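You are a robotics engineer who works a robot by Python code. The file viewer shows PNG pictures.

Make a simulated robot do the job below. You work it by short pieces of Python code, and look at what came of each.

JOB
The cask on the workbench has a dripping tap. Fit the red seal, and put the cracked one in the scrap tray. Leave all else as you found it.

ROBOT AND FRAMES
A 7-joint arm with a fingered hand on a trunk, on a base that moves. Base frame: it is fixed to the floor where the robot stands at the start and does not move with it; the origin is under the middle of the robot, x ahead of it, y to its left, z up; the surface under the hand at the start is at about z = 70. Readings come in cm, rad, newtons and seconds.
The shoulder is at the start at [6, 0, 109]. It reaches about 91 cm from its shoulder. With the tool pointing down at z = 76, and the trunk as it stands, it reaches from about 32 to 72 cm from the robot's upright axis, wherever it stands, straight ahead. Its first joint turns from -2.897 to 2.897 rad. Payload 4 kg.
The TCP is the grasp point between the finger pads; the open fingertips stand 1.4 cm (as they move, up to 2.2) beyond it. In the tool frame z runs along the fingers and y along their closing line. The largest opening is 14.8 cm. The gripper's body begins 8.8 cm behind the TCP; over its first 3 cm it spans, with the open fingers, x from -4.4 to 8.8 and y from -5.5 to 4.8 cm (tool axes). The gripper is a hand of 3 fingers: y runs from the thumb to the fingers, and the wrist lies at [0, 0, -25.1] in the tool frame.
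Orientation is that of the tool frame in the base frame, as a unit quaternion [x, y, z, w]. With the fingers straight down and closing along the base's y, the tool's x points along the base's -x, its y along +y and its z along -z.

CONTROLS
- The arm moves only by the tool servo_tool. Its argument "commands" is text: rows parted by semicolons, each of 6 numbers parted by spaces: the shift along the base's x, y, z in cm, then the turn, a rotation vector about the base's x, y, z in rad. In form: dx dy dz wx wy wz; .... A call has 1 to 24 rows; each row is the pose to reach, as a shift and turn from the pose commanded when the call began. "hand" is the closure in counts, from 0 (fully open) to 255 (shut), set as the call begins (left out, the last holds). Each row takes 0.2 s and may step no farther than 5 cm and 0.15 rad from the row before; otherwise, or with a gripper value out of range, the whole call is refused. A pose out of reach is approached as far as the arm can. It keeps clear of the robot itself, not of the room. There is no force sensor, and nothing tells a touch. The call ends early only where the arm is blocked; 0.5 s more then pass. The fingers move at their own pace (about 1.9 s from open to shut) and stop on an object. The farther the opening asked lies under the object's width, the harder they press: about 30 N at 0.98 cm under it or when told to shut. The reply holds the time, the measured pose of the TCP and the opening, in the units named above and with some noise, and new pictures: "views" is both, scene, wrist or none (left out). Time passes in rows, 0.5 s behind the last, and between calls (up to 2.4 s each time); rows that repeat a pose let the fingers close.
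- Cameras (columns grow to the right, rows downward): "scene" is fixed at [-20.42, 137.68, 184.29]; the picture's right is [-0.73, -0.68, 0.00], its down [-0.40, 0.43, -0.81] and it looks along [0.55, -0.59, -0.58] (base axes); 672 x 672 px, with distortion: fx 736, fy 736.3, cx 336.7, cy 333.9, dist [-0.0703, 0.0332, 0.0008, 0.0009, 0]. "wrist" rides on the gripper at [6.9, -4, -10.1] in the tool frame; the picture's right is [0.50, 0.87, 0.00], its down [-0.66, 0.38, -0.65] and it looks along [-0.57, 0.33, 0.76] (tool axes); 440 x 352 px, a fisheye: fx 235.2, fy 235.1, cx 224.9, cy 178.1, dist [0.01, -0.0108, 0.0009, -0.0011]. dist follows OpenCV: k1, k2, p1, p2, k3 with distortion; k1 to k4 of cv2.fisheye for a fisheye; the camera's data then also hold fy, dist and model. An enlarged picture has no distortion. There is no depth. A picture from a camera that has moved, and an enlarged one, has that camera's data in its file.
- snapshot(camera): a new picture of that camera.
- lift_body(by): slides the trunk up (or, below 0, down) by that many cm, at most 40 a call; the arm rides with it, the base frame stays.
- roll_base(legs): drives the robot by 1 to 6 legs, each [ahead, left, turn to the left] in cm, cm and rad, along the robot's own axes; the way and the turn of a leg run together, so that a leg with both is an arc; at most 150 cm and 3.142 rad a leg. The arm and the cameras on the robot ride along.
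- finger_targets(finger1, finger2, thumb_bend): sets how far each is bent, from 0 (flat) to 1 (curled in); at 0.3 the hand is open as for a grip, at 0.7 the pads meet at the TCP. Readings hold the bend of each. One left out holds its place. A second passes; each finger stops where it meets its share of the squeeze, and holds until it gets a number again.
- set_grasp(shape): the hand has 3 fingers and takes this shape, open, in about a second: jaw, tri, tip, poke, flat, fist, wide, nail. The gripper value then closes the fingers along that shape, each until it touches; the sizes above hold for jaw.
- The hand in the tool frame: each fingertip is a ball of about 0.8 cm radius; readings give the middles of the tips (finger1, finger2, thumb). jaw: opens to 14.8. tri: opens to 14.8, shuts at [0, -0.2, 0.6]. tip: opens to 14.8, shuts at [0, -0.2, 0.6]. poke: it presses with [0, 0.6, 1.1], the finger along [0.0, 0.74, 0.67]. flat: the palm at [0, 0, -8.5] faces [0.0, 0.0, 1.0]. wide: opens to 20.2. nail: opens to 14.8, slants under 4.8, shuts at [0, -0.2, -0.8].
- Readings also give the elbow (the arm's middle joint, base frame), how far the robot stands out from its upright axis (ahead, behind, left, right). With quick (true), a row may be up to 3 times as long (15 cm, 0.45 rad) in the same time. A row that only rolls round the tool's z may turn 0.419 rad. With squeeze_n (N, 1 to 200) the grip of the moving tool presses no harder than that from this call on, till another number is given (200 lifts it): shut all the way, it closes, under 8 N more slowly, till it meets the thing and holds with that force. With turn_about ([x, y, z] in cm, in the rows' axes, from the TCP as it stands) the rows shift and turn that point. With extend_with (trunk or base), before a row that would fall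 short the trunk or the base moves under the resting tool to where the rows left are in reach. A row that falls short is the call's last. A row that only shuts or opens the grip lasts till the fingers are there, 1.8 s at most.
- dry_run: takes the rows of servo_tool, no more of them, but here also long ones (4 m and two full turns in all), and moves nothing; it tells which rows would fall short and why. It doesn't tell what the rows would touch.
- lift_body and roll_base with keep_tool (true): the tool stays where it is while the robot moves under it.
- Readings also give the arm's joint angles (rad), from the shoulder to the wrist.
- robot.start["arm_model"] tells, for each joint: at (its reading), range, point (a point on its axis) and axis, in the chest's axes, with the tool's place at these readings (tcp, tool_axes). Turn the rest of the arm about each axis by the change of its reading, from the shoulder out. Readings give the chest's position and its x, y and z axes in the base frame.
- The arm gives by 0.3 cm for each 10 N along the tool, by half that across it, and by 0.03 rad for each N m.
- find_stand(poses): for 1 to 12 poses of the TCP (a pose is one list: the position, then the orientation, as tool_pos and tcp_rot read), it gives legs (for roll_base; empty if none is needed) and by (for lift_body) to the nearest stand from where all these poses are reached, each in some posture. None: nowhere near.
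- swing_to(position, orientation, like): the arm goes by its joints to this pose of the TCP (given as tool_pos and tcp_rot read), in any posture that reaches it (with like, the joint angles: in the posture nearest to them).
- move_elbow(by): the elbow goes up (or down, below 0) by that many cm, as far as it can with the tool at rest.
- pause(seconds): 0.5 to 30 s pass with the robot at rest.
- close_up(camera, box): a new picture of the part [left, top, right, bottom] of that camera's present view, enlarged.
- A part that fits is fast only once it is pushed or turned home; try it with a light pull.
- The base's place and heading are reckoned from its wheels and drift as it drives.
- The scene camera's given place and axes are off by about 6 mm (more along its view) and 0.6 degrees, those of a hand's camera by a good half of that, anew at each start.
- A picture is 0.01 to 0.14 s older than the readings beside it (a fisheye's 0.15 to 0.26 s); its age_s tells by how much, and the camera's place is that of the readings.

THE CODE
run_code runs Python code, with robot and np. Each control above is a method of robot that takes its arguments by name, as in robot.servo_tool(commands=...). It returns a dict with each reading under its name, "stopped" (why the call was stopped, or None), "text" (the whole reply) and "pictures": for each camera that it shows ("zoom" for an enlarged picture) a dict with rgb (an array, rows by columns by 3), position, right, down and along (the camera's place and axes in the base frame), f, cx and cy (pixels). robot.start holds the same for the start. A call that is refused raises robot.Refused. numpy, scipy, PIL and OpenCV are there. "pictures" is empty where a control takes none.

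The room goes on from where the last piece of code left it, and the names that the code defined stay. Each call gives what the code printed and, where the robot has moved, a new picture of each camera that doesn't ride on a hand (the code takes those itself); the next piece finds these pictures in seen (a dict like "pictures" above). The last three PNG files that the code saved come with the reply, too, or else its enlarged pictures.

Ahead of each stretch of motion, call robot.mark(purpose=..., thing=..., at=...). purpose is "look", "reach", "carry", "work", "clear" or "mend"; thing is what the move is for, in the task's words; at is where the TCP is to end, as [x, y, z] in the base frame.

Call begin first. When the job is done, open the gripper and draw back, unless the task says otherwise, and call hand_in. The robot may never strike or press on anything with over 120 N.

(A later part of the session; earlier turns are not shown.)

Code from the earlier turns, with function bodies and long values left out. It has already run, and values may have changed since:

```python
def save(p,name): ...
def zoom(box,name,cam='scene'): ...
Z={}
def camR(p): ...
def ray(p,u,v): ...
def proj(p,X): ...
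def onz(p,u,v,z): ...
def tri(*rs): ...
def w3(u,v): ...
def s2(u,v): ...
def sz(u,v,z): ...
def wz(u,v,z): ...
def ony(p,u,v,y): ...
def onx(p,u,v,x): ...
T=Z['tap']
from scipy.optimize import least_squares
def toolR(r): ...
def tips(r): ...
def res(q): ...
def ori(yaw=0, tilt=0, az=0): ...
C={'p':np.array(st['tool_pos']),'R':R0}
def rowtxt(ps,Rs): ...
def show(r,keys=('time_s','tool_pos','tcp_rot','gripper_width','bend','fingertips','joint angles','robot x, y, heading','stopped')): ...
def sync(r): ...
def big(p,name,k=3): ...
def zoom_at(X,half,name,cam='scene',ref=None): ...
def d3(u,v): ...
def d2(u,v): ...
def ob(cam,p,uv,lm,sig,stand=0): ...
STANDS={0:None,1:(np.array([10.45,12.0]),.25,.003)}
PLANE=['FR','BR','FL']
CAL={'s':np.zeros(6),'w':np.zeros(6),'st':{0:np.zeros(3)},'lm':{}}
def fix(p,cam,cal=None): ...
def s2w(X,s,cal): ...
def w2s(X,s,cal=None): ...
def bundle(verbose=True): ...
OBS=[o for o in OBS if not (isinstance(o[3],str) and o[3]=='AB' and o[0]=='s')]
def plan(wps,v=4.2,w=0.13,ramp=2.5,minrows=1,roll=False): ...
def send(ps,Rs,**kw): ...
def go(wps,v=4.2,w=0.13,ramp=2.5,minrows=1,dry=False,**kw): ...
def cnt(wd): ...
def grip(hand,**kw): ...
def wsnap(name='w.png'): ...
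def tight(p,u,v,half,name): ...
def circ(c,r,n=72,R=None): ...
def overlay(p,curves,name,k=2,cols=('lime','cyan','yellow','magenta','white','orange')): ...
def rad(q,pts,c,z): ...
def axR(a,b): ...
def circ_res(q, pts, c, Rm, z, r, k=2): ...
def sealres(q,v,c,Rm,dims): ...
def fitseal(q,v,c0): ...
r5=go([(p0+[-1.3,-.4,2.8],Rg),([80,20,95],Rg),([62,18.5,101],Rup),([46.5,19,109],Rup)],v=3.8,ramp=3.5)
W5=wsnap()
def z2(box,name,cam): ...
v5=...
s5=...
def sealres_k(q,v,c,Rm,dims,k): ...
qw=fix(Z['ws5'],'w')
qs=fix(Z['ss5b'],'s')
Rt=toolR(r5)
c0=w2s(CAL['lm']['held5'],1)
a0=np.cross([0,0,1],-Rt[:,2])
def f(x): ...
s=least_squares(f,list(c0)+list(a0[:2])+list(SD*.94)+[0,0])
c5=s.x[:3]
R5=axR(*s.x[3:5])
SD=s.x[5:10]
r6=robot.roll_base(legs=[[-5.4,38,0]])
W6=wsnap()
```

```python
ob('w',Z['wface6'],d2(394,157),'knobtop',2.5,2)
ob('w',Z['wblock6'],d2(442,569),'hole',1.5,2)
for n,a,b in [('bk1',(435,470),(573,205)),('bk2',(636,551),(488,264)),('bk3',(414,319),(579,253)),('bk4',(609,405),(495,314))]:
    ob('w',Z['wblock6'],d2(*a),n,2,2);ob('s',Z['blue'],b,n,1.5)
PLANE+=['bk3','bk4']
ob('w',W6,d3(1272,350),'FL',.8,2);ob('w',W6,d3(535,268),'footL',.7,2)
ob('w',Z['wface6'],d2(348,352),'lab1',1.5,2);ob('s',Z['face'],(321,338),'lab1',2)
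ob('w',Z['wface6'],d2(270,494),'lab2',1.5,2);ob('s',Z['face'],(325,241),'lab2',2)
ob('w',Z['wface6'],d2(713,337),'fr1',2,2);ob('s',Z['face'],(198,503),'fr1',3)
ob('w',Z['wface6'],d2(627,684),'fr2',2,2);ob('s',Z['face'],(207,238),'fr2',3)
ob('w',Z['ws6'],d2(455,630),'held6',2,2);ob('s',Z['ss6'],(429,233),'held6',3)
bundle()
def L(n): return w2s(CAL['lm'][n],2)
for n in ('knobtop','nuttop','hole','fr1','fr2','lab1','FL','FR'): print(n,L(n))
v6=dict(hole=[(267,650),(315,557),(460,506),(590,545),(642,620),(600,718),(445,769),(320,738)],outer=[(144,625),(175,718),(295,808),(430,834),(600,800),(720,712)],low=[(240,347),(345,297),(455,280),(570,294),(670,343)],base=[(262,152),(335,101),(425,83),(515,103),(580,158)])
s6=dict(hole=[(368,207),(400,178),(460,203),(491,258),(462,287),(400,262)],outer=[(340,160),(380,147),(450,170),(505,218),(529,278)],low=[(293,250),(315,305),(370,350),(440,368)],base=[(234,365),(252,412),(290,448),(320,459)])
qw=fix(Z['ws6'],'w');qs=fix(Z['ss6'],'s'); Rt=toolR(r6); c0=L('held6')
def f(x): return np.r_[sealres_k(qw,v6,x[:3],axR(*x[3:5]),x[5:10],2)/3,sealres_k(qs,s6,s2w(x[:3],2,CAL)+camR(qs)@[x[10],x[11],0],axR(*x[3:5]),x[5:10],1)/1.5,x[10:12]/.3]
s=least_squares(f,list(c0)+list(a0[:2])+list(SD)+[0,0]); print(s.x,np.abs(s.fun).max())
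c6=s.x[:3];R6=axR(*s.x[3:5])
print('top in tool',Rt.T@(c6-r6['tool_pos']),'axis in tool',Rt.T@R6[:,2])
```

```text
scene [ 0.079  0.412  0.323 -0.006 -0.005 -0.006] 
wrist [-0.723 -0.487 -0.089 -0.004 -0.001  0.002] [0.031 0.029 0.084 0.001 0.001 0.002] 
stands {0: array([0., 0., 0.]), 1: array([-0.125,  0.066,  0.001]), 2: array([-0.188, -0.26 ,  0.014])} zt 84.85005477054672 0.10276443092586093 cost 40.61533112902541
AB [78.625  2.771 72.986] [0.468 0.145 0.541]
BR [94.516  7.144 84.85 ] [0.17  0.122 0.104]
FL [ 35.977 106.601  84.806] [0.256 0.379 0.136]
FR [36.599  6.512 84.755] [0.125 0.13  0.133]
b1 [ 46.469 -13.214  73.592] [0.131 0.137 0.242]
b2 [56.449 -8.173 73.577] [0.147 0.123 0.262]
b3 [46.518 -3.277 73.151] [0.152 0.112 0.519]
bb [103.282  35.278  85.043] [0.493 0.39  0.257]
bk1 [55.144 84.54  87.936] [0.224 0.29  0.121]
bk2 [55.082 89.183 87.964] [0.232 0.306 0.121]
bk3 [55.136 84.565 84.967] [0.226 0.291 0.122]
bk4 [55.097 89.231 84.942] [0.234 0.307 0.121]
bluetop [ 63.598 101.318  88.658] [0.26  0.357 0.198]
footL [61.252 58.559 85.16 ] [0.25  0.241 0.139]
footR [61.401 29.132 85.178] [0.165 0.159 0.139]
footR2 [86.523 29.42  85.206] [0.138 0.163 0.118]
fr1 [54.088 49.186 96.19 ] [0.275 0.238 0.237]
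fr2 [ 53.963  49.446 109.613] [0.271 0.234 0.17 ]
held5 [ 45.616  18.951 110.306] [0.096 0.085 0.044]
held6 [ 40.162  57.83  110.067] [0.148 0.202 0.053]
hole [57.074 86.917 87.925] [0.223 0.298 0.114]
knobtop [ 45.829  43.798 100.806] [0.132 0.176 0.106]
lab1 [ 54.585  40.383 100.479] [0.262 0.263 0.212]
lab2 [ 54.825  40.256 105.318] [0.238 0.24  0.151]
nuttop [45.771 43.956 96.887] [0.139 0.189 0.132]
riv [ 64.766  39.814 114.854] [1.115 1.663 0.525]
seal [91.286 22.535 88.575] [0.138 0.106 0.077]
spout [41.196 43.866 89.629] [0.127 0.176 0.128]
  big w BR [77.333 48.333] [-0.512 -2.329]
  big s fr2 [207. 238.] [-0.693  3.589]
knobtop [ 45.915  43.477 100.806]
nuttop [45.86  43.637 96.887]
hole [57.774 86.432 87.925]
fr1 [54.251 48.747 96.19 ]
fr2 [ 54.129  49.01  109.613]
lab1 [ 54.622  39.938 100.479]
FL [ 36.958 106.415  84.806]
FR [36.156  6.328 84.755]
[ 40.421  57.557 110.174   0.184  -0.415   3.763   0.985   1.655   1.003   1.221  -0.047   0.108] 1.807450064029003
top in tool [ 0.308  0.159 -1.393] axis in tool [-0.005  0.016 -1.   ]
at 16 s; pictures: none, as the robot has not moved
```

```python
zt=84.85
Rv=ori(0)
robot.mark(purpose='carry',thing='red seal',at=[44.5,80,87.3])
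r7=go([([43.5,73,99],ori(0,8,20)),([44.5,80,91],Rv),([44.5,80,87.32],Rv)],v=3.6,ramp=4)
Z['ss7']=zoom_at([44.5,80.3,87.5],36,'z2.png')
W7=wsnap()
Z['ws7']=z2([194,118,284,208],'z1.png','wrist')
```

```text
rows 13 err [0.06 0.01 0.07] [ 0.     0.    -0.004]
time_s 19.2 | tool_pos [44.56, 80.01, 87.39] | tcp_rot [0.002, 1.0, 0.0, 0.0] | gripper_width 2.4 | bend [0.65, 0.66, 0.64] | fingertips [[1.55, 0.98, 0.53], [-1.54, 0.8, 0.53], [0.01, -1.7, 0.47]] | joint angles [-0.407, 0.606, 0.403, 1.897, -0.353, 0.707, -0.555] | robot x, y, heading [5.2, 50.88, -0.008] | stopped None |
at 19 s; pictures: scene, z2.png, w.png, z1.png
```

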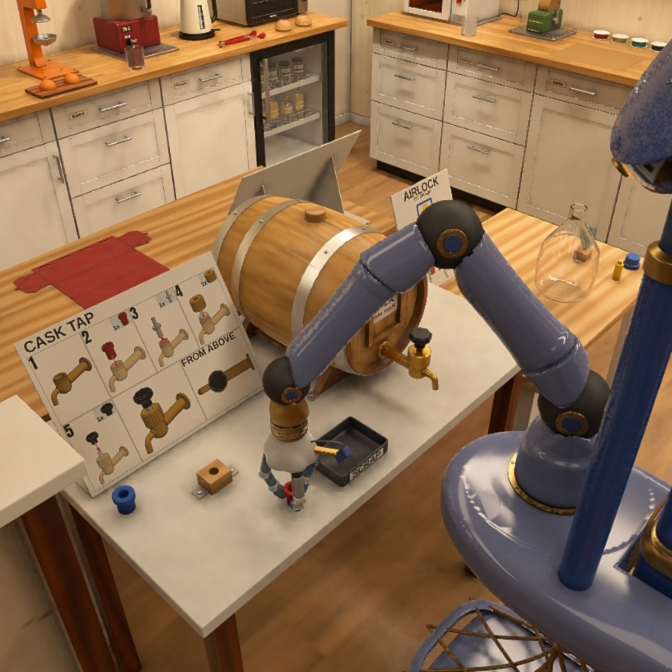

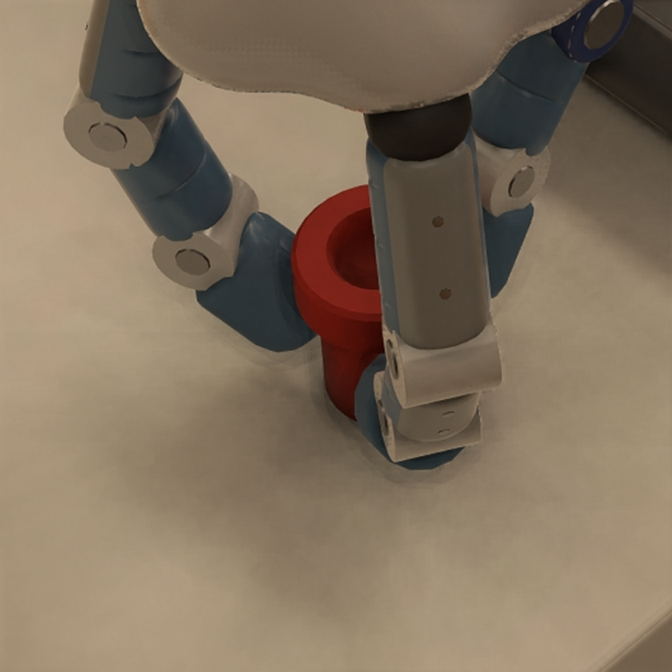

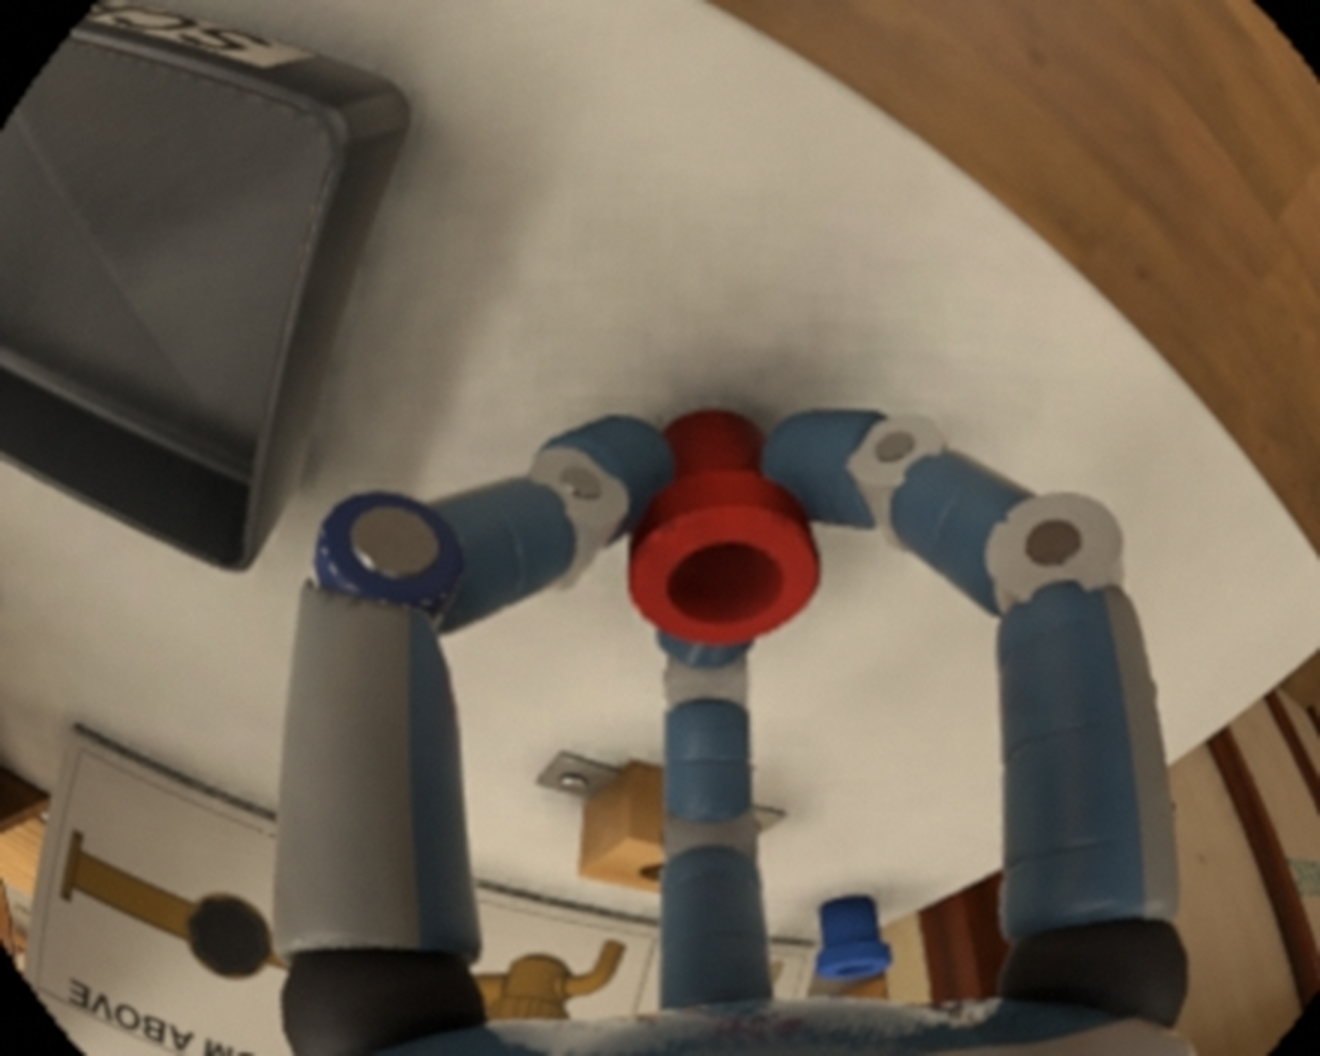

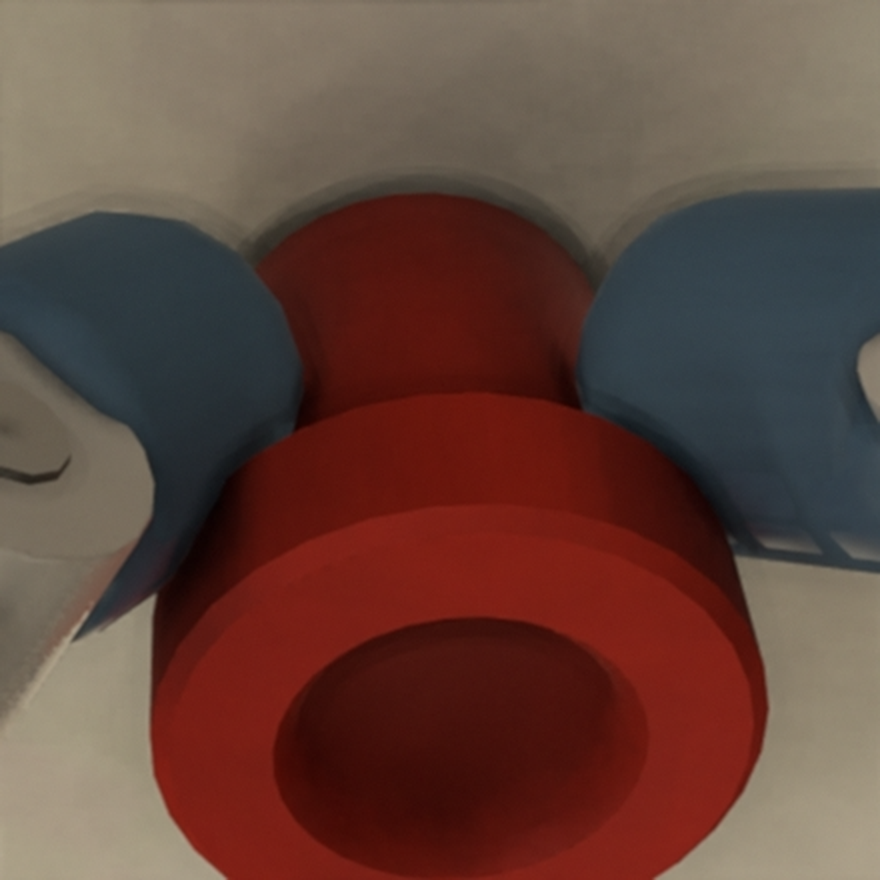

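```python
robot.mark(purpose='clear',thing='red seal',at=[44.5,79,93])
r8=grip(cnt(7.2))
W8=wsnap(None); Z['ws8']=z2([194,118,294,218],'z1.png','wrist'); Z['ss8']=zoom_at([44.5,80.3,87.5],36,'z2.png')
```

```text
rows 1 err [0.08 0.01 0.09] [ 0.    -0.002 -0.004]
time_s 20.7 | tool_pos [44.58, 80.01, 87.41] | tcp_rot [0.002, 1.0, 0.0, 0.001] | gripper_width 7.1 | bend [0.51, 0.51, 0.51] | fingertips [[3.82, 2.21, 0.59], [-3.77, 2.11, 0.59], [-0.01, -4.35, 0.6]] | joint angles [-0.407, 0.606, 0.403, 1.899, -0.353, 0.707, -0.555] | robot x, y, heading [5.2, 50.88, -0.008] | stopped None |
at 21 s; pictures: scene, z1.png, z2.png
```

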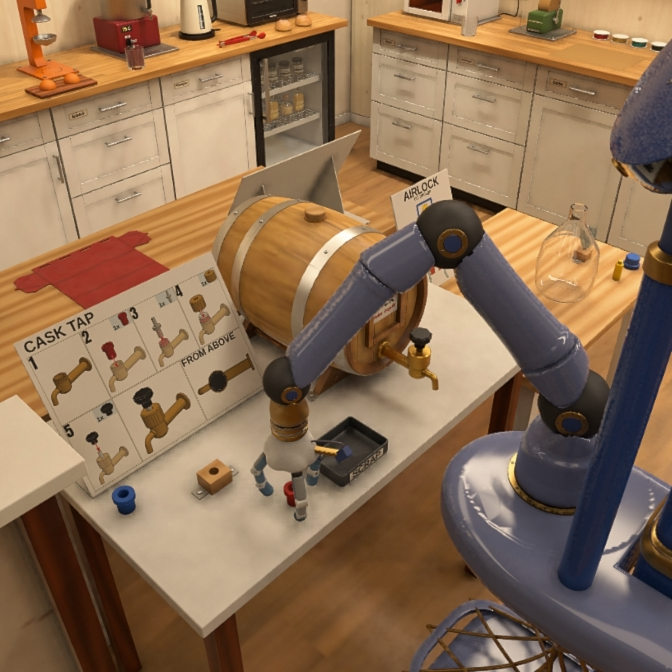

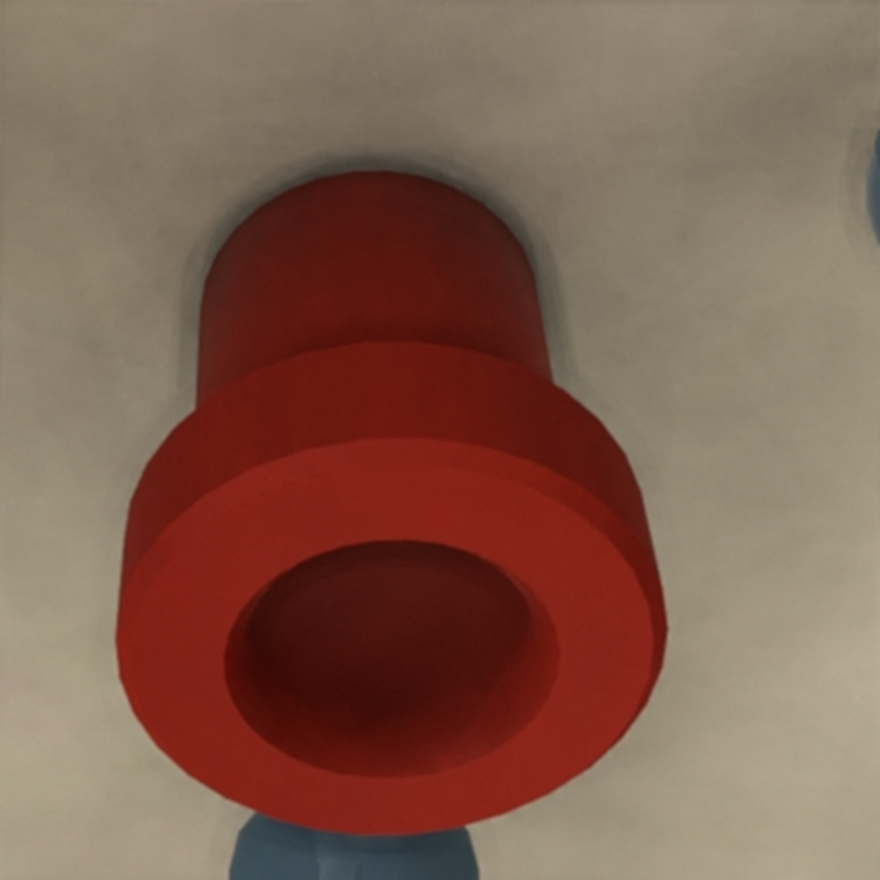

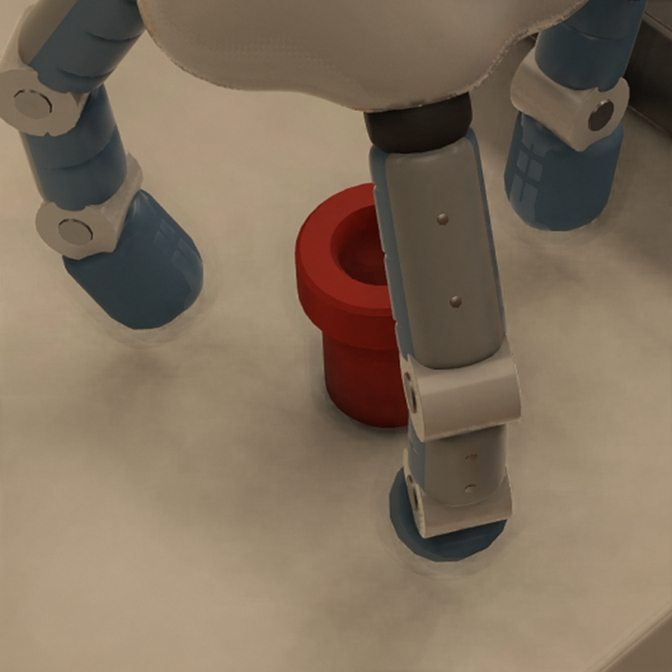

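```python
v8=dict(hole=[(225,658),(275,572),(400,540),(510,572),(559,655),(510,742),(385,777),(275,745)],outer=[(116,640),(160,735),(265,815),(390,836),(520,806),(630,722)],low=[(195,408),(290,356),(400,341),(500,360),(555,385)],base=[(215,255),(280,194),(370,171),(460,191),(520,245)])
qw=fix(Z['ws8'],'w')
s=least_squares(lambda x:sealres_k(qw,v8,x[:3],np.eye(3),SD,2),[44.3,80.1,88.7]); print(s.x,np.abs(s.fun).max(),SD)
redseal=s.x.copy()
K=L('knobtop')
robot.mark(purpose='reach',thing='tap knob',at=[45.9,43.5,100.65])
r9=go([([44.5,79.6,92.5],Rv),([44.5,64,104],Rv),([45.6,46,106.5],Rv),([45.9,43.5,105.5],Rv)],v=4.2)
W9=wsnap()
Z['wk9']=z2([180,90,300,210],'z1.png','wrist')
Z['sk9']=zoom_at(s2w([45.9,43.5,101],2,CAL),45,'z2.png')
```

```text
[44.405 79.974 88.801] 8.26879936941816 [3.813 0.997 1.664 0.98  1.191]
rows 13 err [-0.03  0.09  0.2 ] [ 0.002  0.    -0.004]
time_s 23.8 | tool_pos [45.87, 43.59, 105.7] | tcp_rot [0.002, 1.0, 0.001, 0.0] | gripper_width 7.11 | bend [0.51, 0.51, 0.51] | fingertips [[3.82, 2.21, 0.59], [-3.77, 2.11, 0.59], [-0.01, -4.35, 0.6]] | joint angles [0.325, 0.04, 0.126, 2.014, -0.003, 1.087, -1.77] | robot x, y, heading [5.2, 50.88, -0.008] | stopped None |
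at 24 s; pictures: scene, w.png, z1.png, z2.png
```

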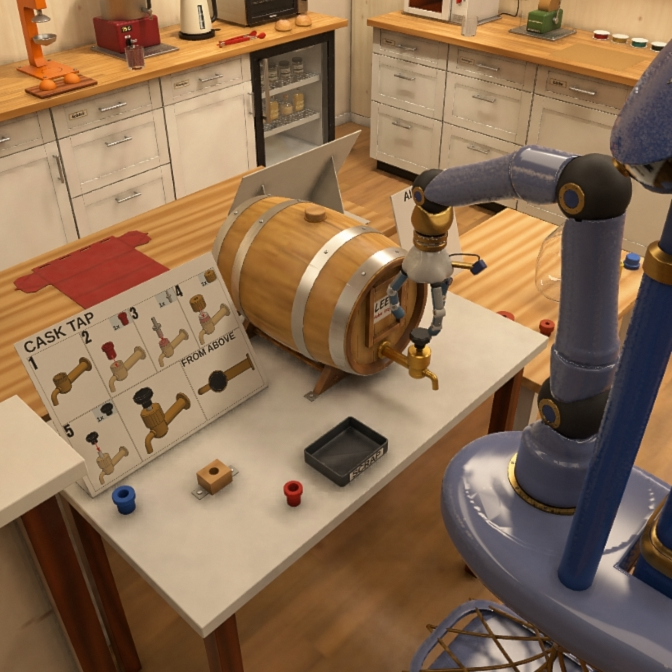

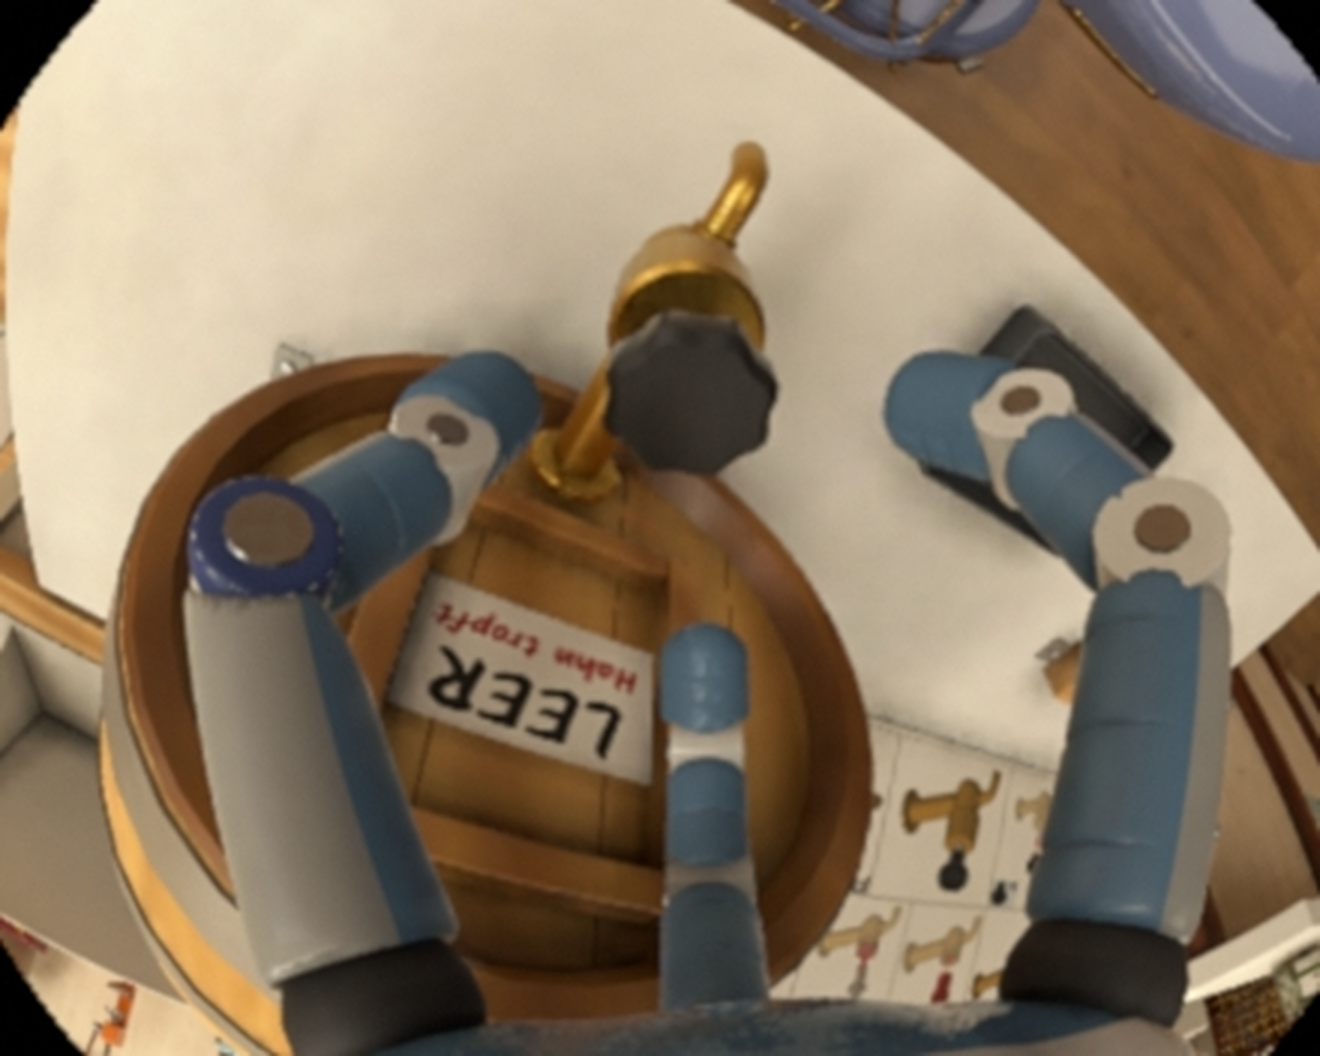

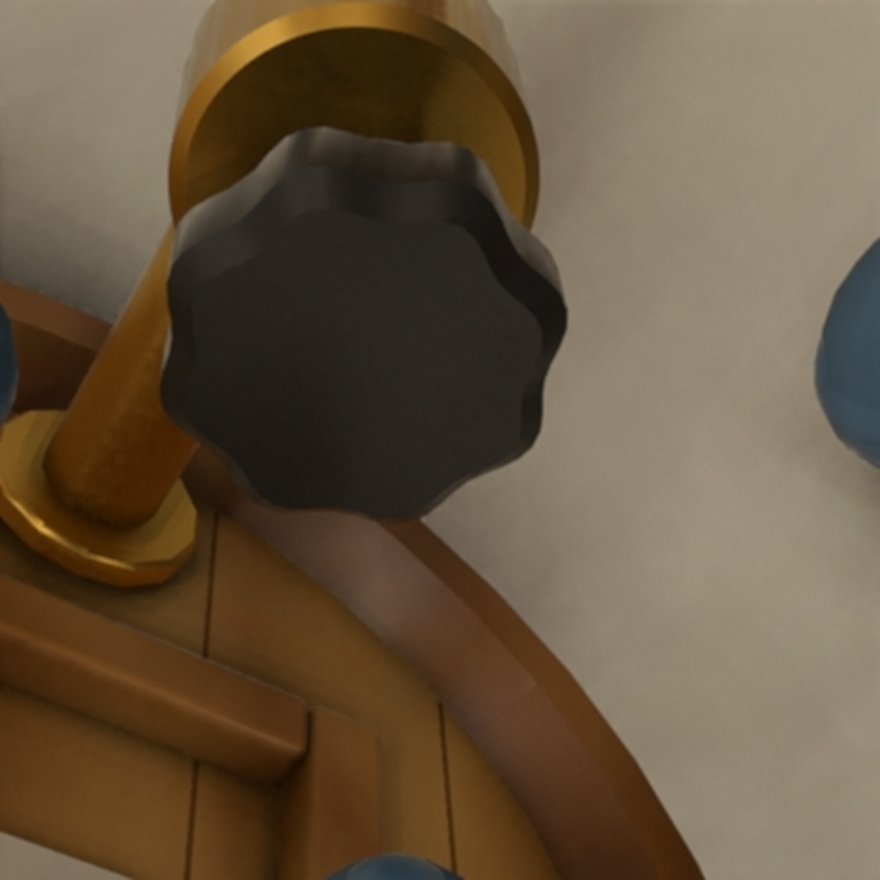

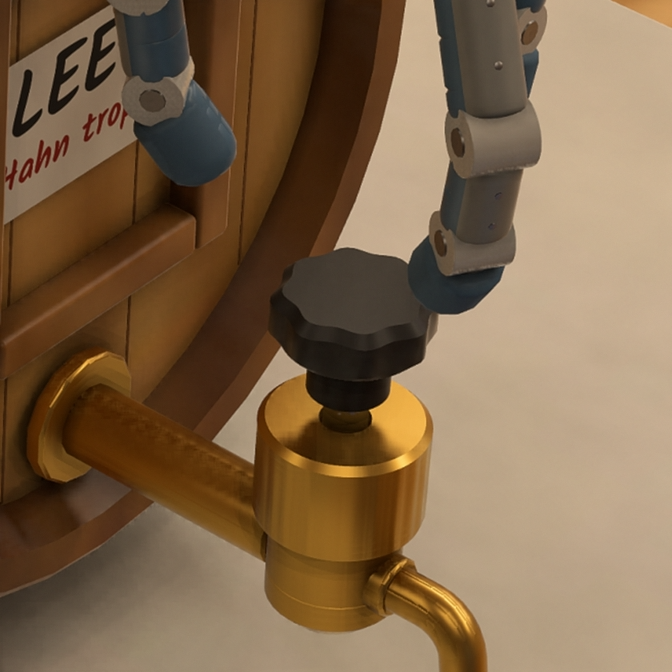

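```python
ob('w',Z['wk9'],d2(367,366),'knobtop',1.5,2);ob('s',Z['sk9'],(355,290),'knobtop',2)
ob('w',W9,d3(428,572),'lab1',.7,2);ob('w',W9,d3(388,703),'lab2',.7,2)
ob('w',Z['wk9'],d2(379,738),'fr1',2,2)
ob('w',W9,d3(38,583),'BR',1,2)
Z['sred']=zoom_at(s2w(redseal,2,CAL),28,'z3.png')
bundle(False)
for n in ('knobtop','nuttop','hole','fr1','fr2','lab1'): print(n,L(n))
print(CAL['w'],CAL['st'],CAL['zt'])
qw=fix(Z['wk9'],'w');qs=fix(Z['sk9'],'s')
nw=dict(top=[(190,165),(230,85),(300,36),(360,27),(440,48),(500,105),(526,185)],ch=[(169,175),(200,85),(270,20),(430,14),(505,80),(540,175)])
ns=dict(top=[(263,415),(285,448),(345,466),(400,455),(427,420),(410,392),(280,388)],ch=[(257,425),(285,460),(345,477),(405,463),(433,425)],low=[(254,510),(280,546),(340,562),(400,548),(425,515)])
def f(x):
    c=x[:3]; cw=s2w(c,2,CAL); I=np.eye(3)
    return np.r_[circ_res(qw,nw['top'],c,I,0,x[3])/2,circ_res(qw,nw['ch'],c,I,-(x[4]-x[3]),x[4])/2,circ_res(qs,ns['top'],cw,I,0,x[3],1),circ_res(qs,ns['ch'],cw,I,-(x[4]-x[3]),x[4],1),circ_res(qs,ns['low'],cw,I,-x[5],x[4],1)]
s=least_squares(f,[45.9,43.5,96.9,2.1,2.25,3.]); print('nut',s.x,np.abs(s.fun).max())
K=L('knobtop'); Kw=s2w(K,2,CAL)
overlay(qs,[circ(Kw,1.95),circ(Kw+[0,0,-.3],2.2),circ(Kw+[0,0,-1.3],2.2),circ(Kw+[0,0,-3.2],1.1),circ(Kw+[0,0,-7.2],1.8),circ(Kw+[0,0,-9.5],1.8)],'z2.png')
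print([np.round(onz(qw,*d2(u,v),K[2]-.3)-K,2) for u,v in [(320,165),(467,186),(566,315),(537,440),(162,395),(170,280)]])
```

```text
knobtop [ 46.21   43.467 100.774]
nuttop [46.14  43.647 96.817]
hole [57.932 86.582 87.807]
fr1 [54.543 48.78  96.118]
fr2 [ 54.436  49.005 109.562]
lab1 [55.562 39.43  99.998]
[-0.715 -0.483 -0.041 -0.004 -0.002  0.001] {0: array([0., 0., 0.]), 1: array([-0.132,  0.067,  0.001]), 2: array([-0.391, -0.035,  0.01 ])} 84.76456133498527
nut [46.276 43.444 96.699  2.093  2.294  3.01 ] 2.473886500288393
[array([-1.56, -1.45, -0.3 ]), array([-2.09, -0.09, -0.3 ]), array([-1.41,  1.58, -0.3 ]), array([ 0.01,  2.21, -0.3 ]), array([ 1.54, -1.64, -0.3 ]), array([ 0.27, -2.17, -0.3 ])]
at 24 s; pictures: z3.png, z2.png
```

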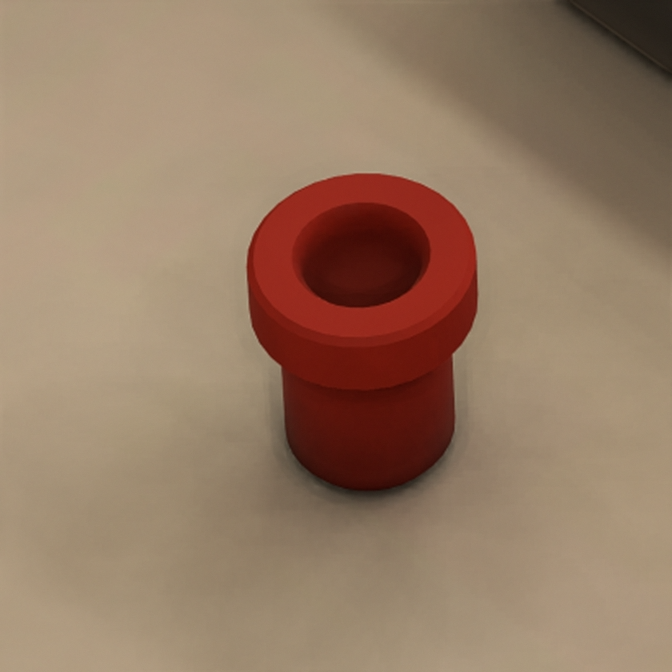

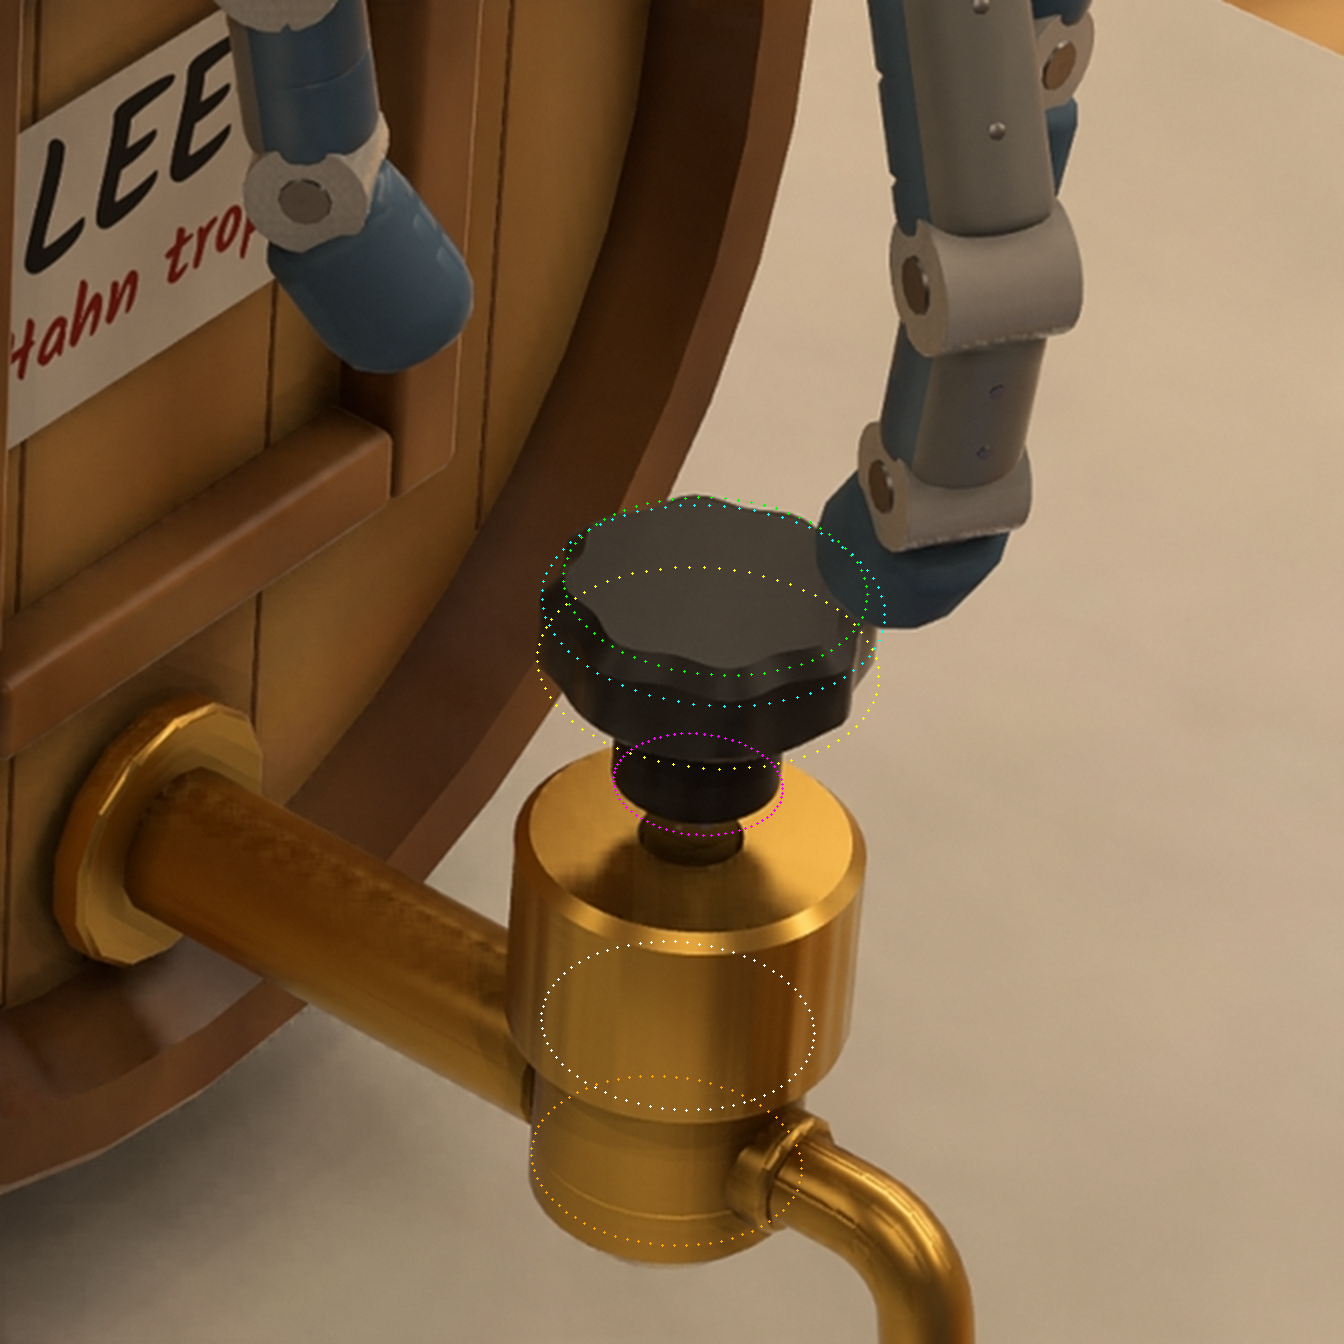

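```python
OBS=[o for o in OBS if not (isinstance(o[3],str) and o[3] in('lab1','lab2'))]
ob('w',Z['ws8'],d2(392,652),'red8',2,2);ob('s',Z['sred'],(362,254),'red8',2.5)
bundle()
for n in ('knobtop','nuttop','hole','fr1','fr2','red8'): print(n,L(n))
K=L('knobtop')
```

```text
scene [ 0.106  0.645  0.415 -0.005 -0.005 -0.006] 
wrist [-0.713 -0.486 -0.021 -0.004 -0.002  0.   ] [0.03  0.028 0.067 0.001 0.001 0.002] 
stands {0: array([0., 0., 0.]), 1: array([-0.137,  0.059,  0.001]), 2: array([-0.343, -0.239,  0.012])} zt 84.81266671555403 0.0985244694407378 cost 42.290624082458244
AB [78.646  2.782 73.049] [0.467 0.144 0.539]
BR [94.59   7.16  84.828] [0.168 0.12  0.103]
FL [ 35.977 106.566  84.761] [0.244 0.353 0.132]
FR [36.655  6.495 84.727] [0.117 0.13  0.128]
b1 [ 46.525 -13.21   73.633] [0.129 0.135 0.235]
b2 [56.503 -8.164 73.621] [0.146 0.121 0.255]
b3 [46.591 -3.284 73.137] [0.145 0.111 0.519]
bb [103.336  35.316  85.012] [0.491 0.389 0.256]
bk1 [55.148 84.513 87.883] [0.223 0.262 0.113]
bk2 [55.088 89.154 87.91 ] [0.231 0.277 0.113]
bk3 [55.141 84.534 84.919] [0.225 0.264 0.114]
bk4 [55.104 89.197 84.893] [0.232 0.279 0.113]
bluetop [ 63.62  101.274  88.58 ] [0.259 0.33  0.186]
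footL [61.271 58.515 85.118] [0.253 0.223 0.136]
footR [61.449 29.138 85.143] [0.163 0.158 0.136]
footR2 [86.57  29.446 85.171] [0.136 0.161 0.117]
fr1 [54.183 49.137 96.15 ] [0.172 0.184 0.133]
fr2 [ 54.003  49.401 109.581] [0.268 0.216 0.166]
held5 [ 45.627  18.965 110.294] [0.094 0.083 0.042]
held6 [ 40.137  57.861 110.022] [0.136 0.172 0.045]
hole [57.085 86.887 87.869] [0.223 0.269 0.104]
knobtop [ 45.933  43.734 100.782] [0.12  0.166 0.071]
nuttop [45.799 43.939 96.846] [0.137 0.182 0.126]
red8 [43.752 80.276 88.618] [0.206 0.209 0.16 ]
riv [ 64.762  39.828 114.802] [1.112 1.66  0.525]
seal [91.336 22.57  88.548] [0.132 0.104 0.073]
spout [41.237 43.844 89.589] [0.121 0.171 0.117]
  big w BR [77.333 48.333] [-0.499 -2.311]
  big w knobtop [196.75  78.25] [0.622 2.493]
  big s fr2 [207. 238.] [-0.677  3.282]
knobtop [ 46.187  43.463 100.782]
nuttop [46.055 43.67  96.846]
hole [57.874 86.474 87.869]
fr1 [54.503 48.763 96.15 ]
fr2 [ 54.327  49.03  109.581]
red8 [44.46  80.03  88.618]
at 24 s; pictures: none, as the robot has not moved
```

```python
AX=np.array([46.22,43.45])
r10=go([([AX[0]+.03,AX[1]-.09,100.42],Rv)],v=2.5)
W10=wsnap(None); Z['wk10']=z2([180,110,300,230],'z1.png','wrist')
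Z['sk10']=zoom_at(s2w([45.9,43.5,101],2,CAL),45,'z2.png')
print(proj(fix(Z['wk10'],'w'),K)*2+.5)
```

```text
rows 4 err [-0.01  0.02  0.23] [ 0.     0.    -0.004]
time_s 24.9 | tool_pos [46.24, 43.38, 100.65] | tcp_rot [0.002, 1.0, 0.0, 0.0] | gripper_width 7.11 | bend [0.51, 0.51, 0.51] | fingertips [[3.82, 2.21, 0.59], [-3.77, 2.11, 0.59], [-0.01, -4.35, 0.6]] | joint angles [0.318, 0.119, 0.126, 2.093, -0.017, 0.932, -1.754] | robot x, y, heading [5.2, 50.88, -0.008] | stopped None | 
[418.579 498.084]
at 25 s; pictures: scene, z1.png, z2.png
```

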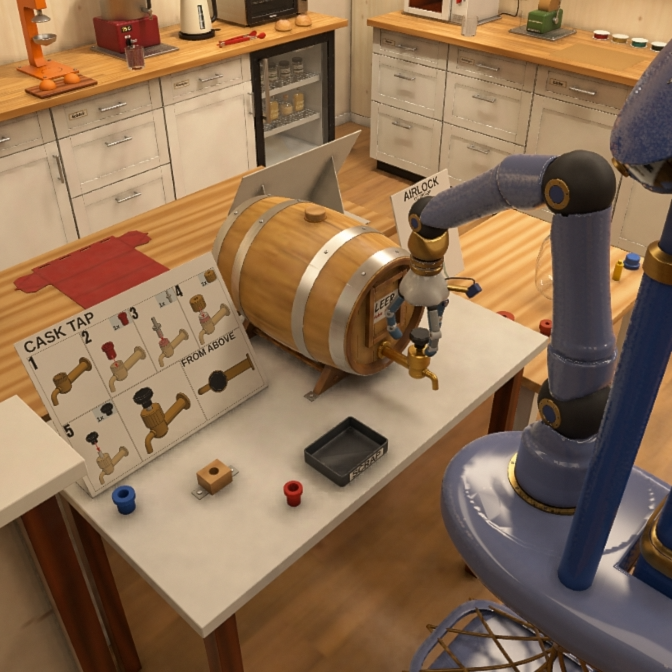

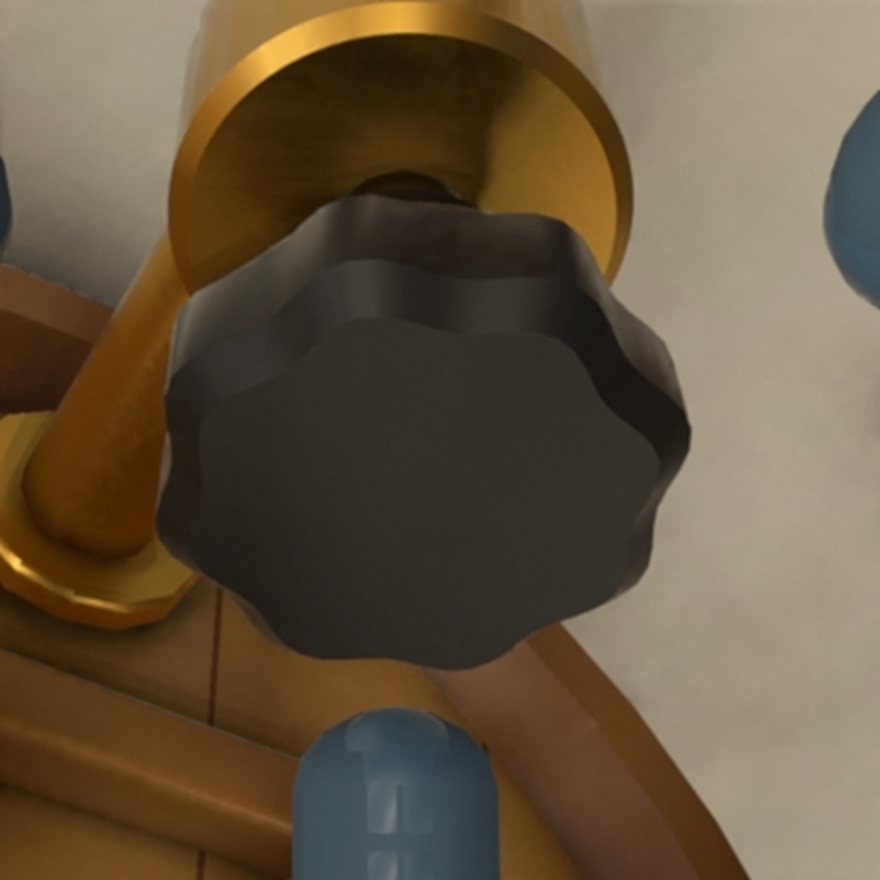

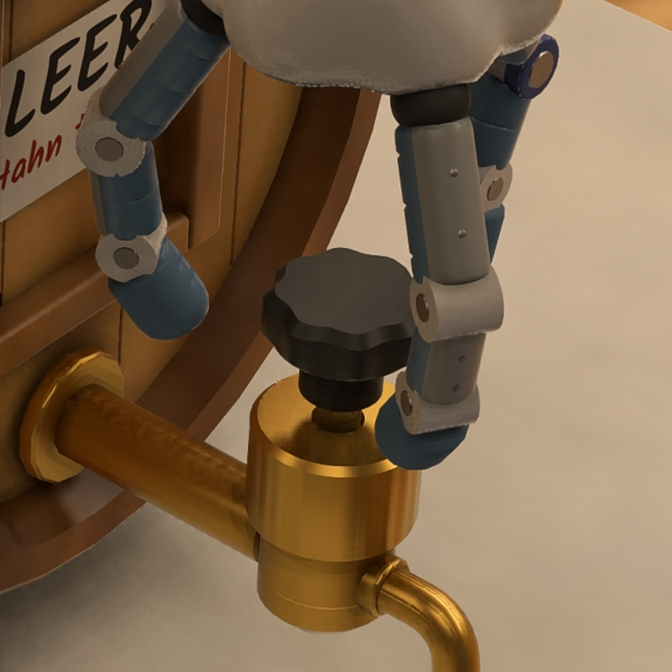

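```python
ob('w',Z['wk10'],d2(421,509),'knobtop',1.5,2)
r11=grip(255,squeeze_n=25)
def tipcircle(r):
    t=tips(r); s=least_squares(lambda x:np.hypot(t[:,0]-x[0],t[:,1]-x[1])-x[2],[*t[:,:2].mean(0),2]); return np.r_[s.x,t[:,2].mean()]
print(tipcircle(r11))
Z['wk11']=z2([180,110,300,230],'z1.png','wrist')
Z['sk11']=zoom([375,305,465,395],'z2.png')
```

```text
rows 1 err [ 0.04 -0.01  0.23] [ 0.    -0.002 -0.004]
time_s 26.7 | tool_pos [46.29, 43.35, 100.65] | tcp_rot [0.002, 1.0, 0.0, 0.001] | gripper_width 3.71 | bend [0.6, 0.6, 0.6] | fingertips [[2.41, 1.31, 0.54], [-2.37, 1.28, 0.61], [-0.09, -2.66, 0.58]] | joint angles [0.318, 0.119, 0.126, 2.093, -0.019, 0.93, -1.754] | robot x, y, heading [5.2, 50.87, -0.008] | stopped None | 
[ 46.263  43.388   2.701 100.073]
at 27 s; pictures: scene, z1.png, z2.png
```

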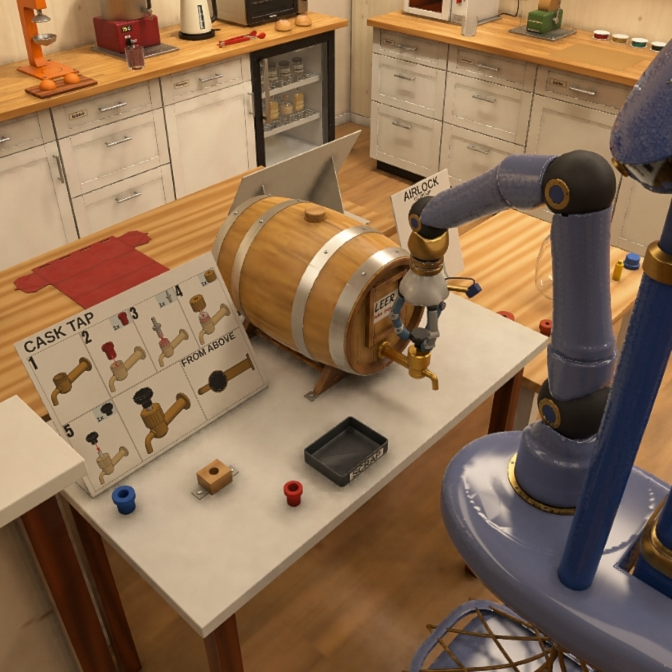

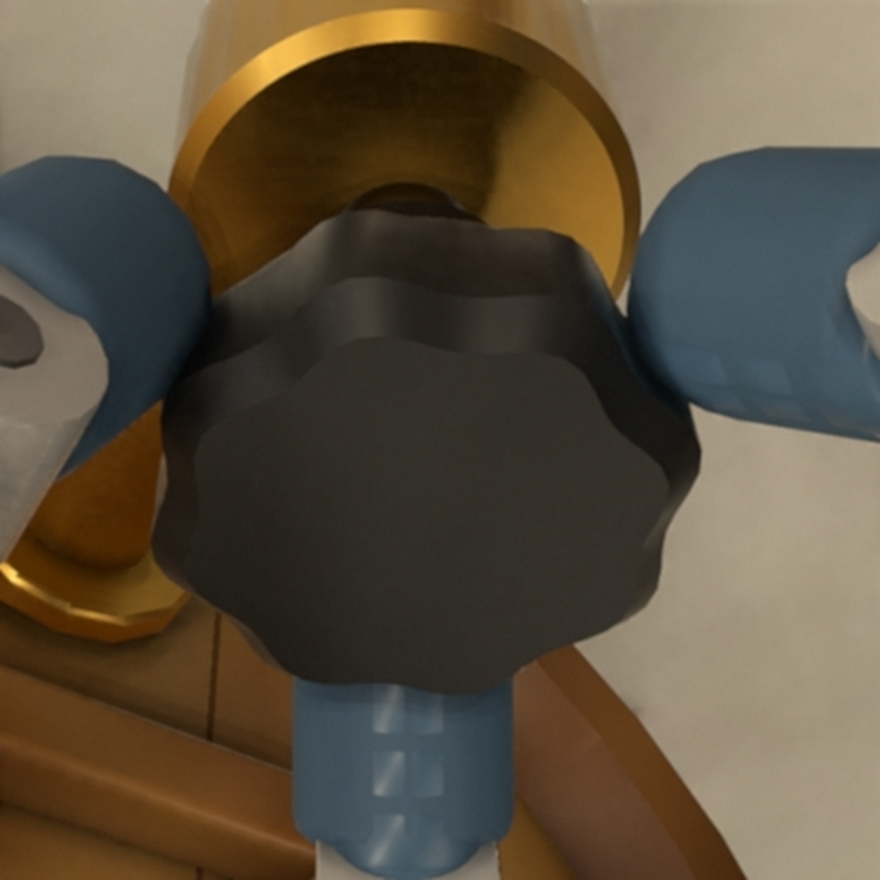

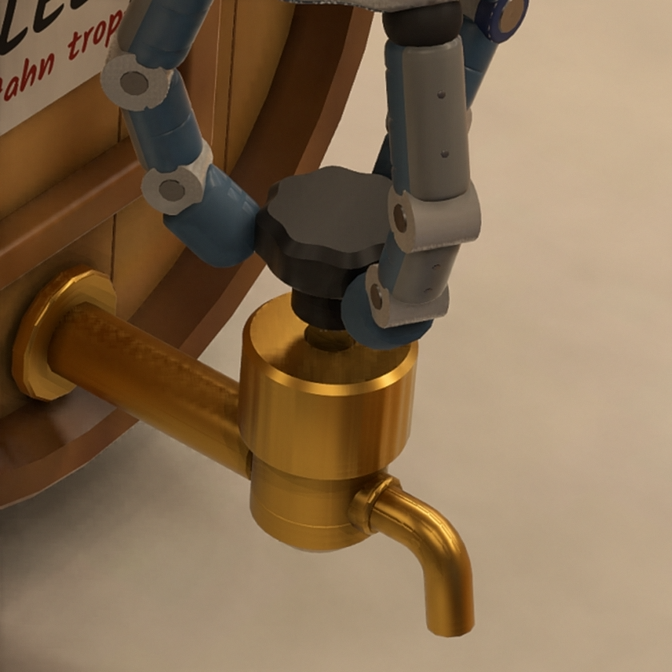

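```python
robot.mark(purpose='work',thing='tap knob',at=[46.25,43.4,105])
p0=C['p'].copy()
r12=send([p0+[0,0,d] for d in (.25,.6,1.0,1.5,2.1,2.9,3.7,4.3)],[Rv]*8)
print(tipcircle(r12))
Z['wk12']=z2([180,110,300,230],'z1.png','wrist')
Z['sk12']=zoom([375,295,465,385],'z2.png')
```

```text
rows 8 err [ 0.02  0.16 -0.1 ] [ 0.    -0.002 -0.004]
time_s 29.3 | tool_pos [46.27, 43.52, 104.62] | tcp_rot [0.002, 1.0, 0.0, 0.001] | gripper_width 3.82 | bend [0.6, 0.6, 0.6] | fingertips [[2.41, 1.31, 0.54], [-2.37, 1.28, 0.61], [-0.09, -2.66, 0.58]] | joint angles [0.321, 0.061, 0.122, 2.021, -0.009, 1.058, -1.766] | robot x, y, heading [5.2, 50.88, -0.008] | stopped None | 
[ 46.243  43.558   2.701 104.043]
at 29 s; pictures: scene, z1.png, z2.png
```

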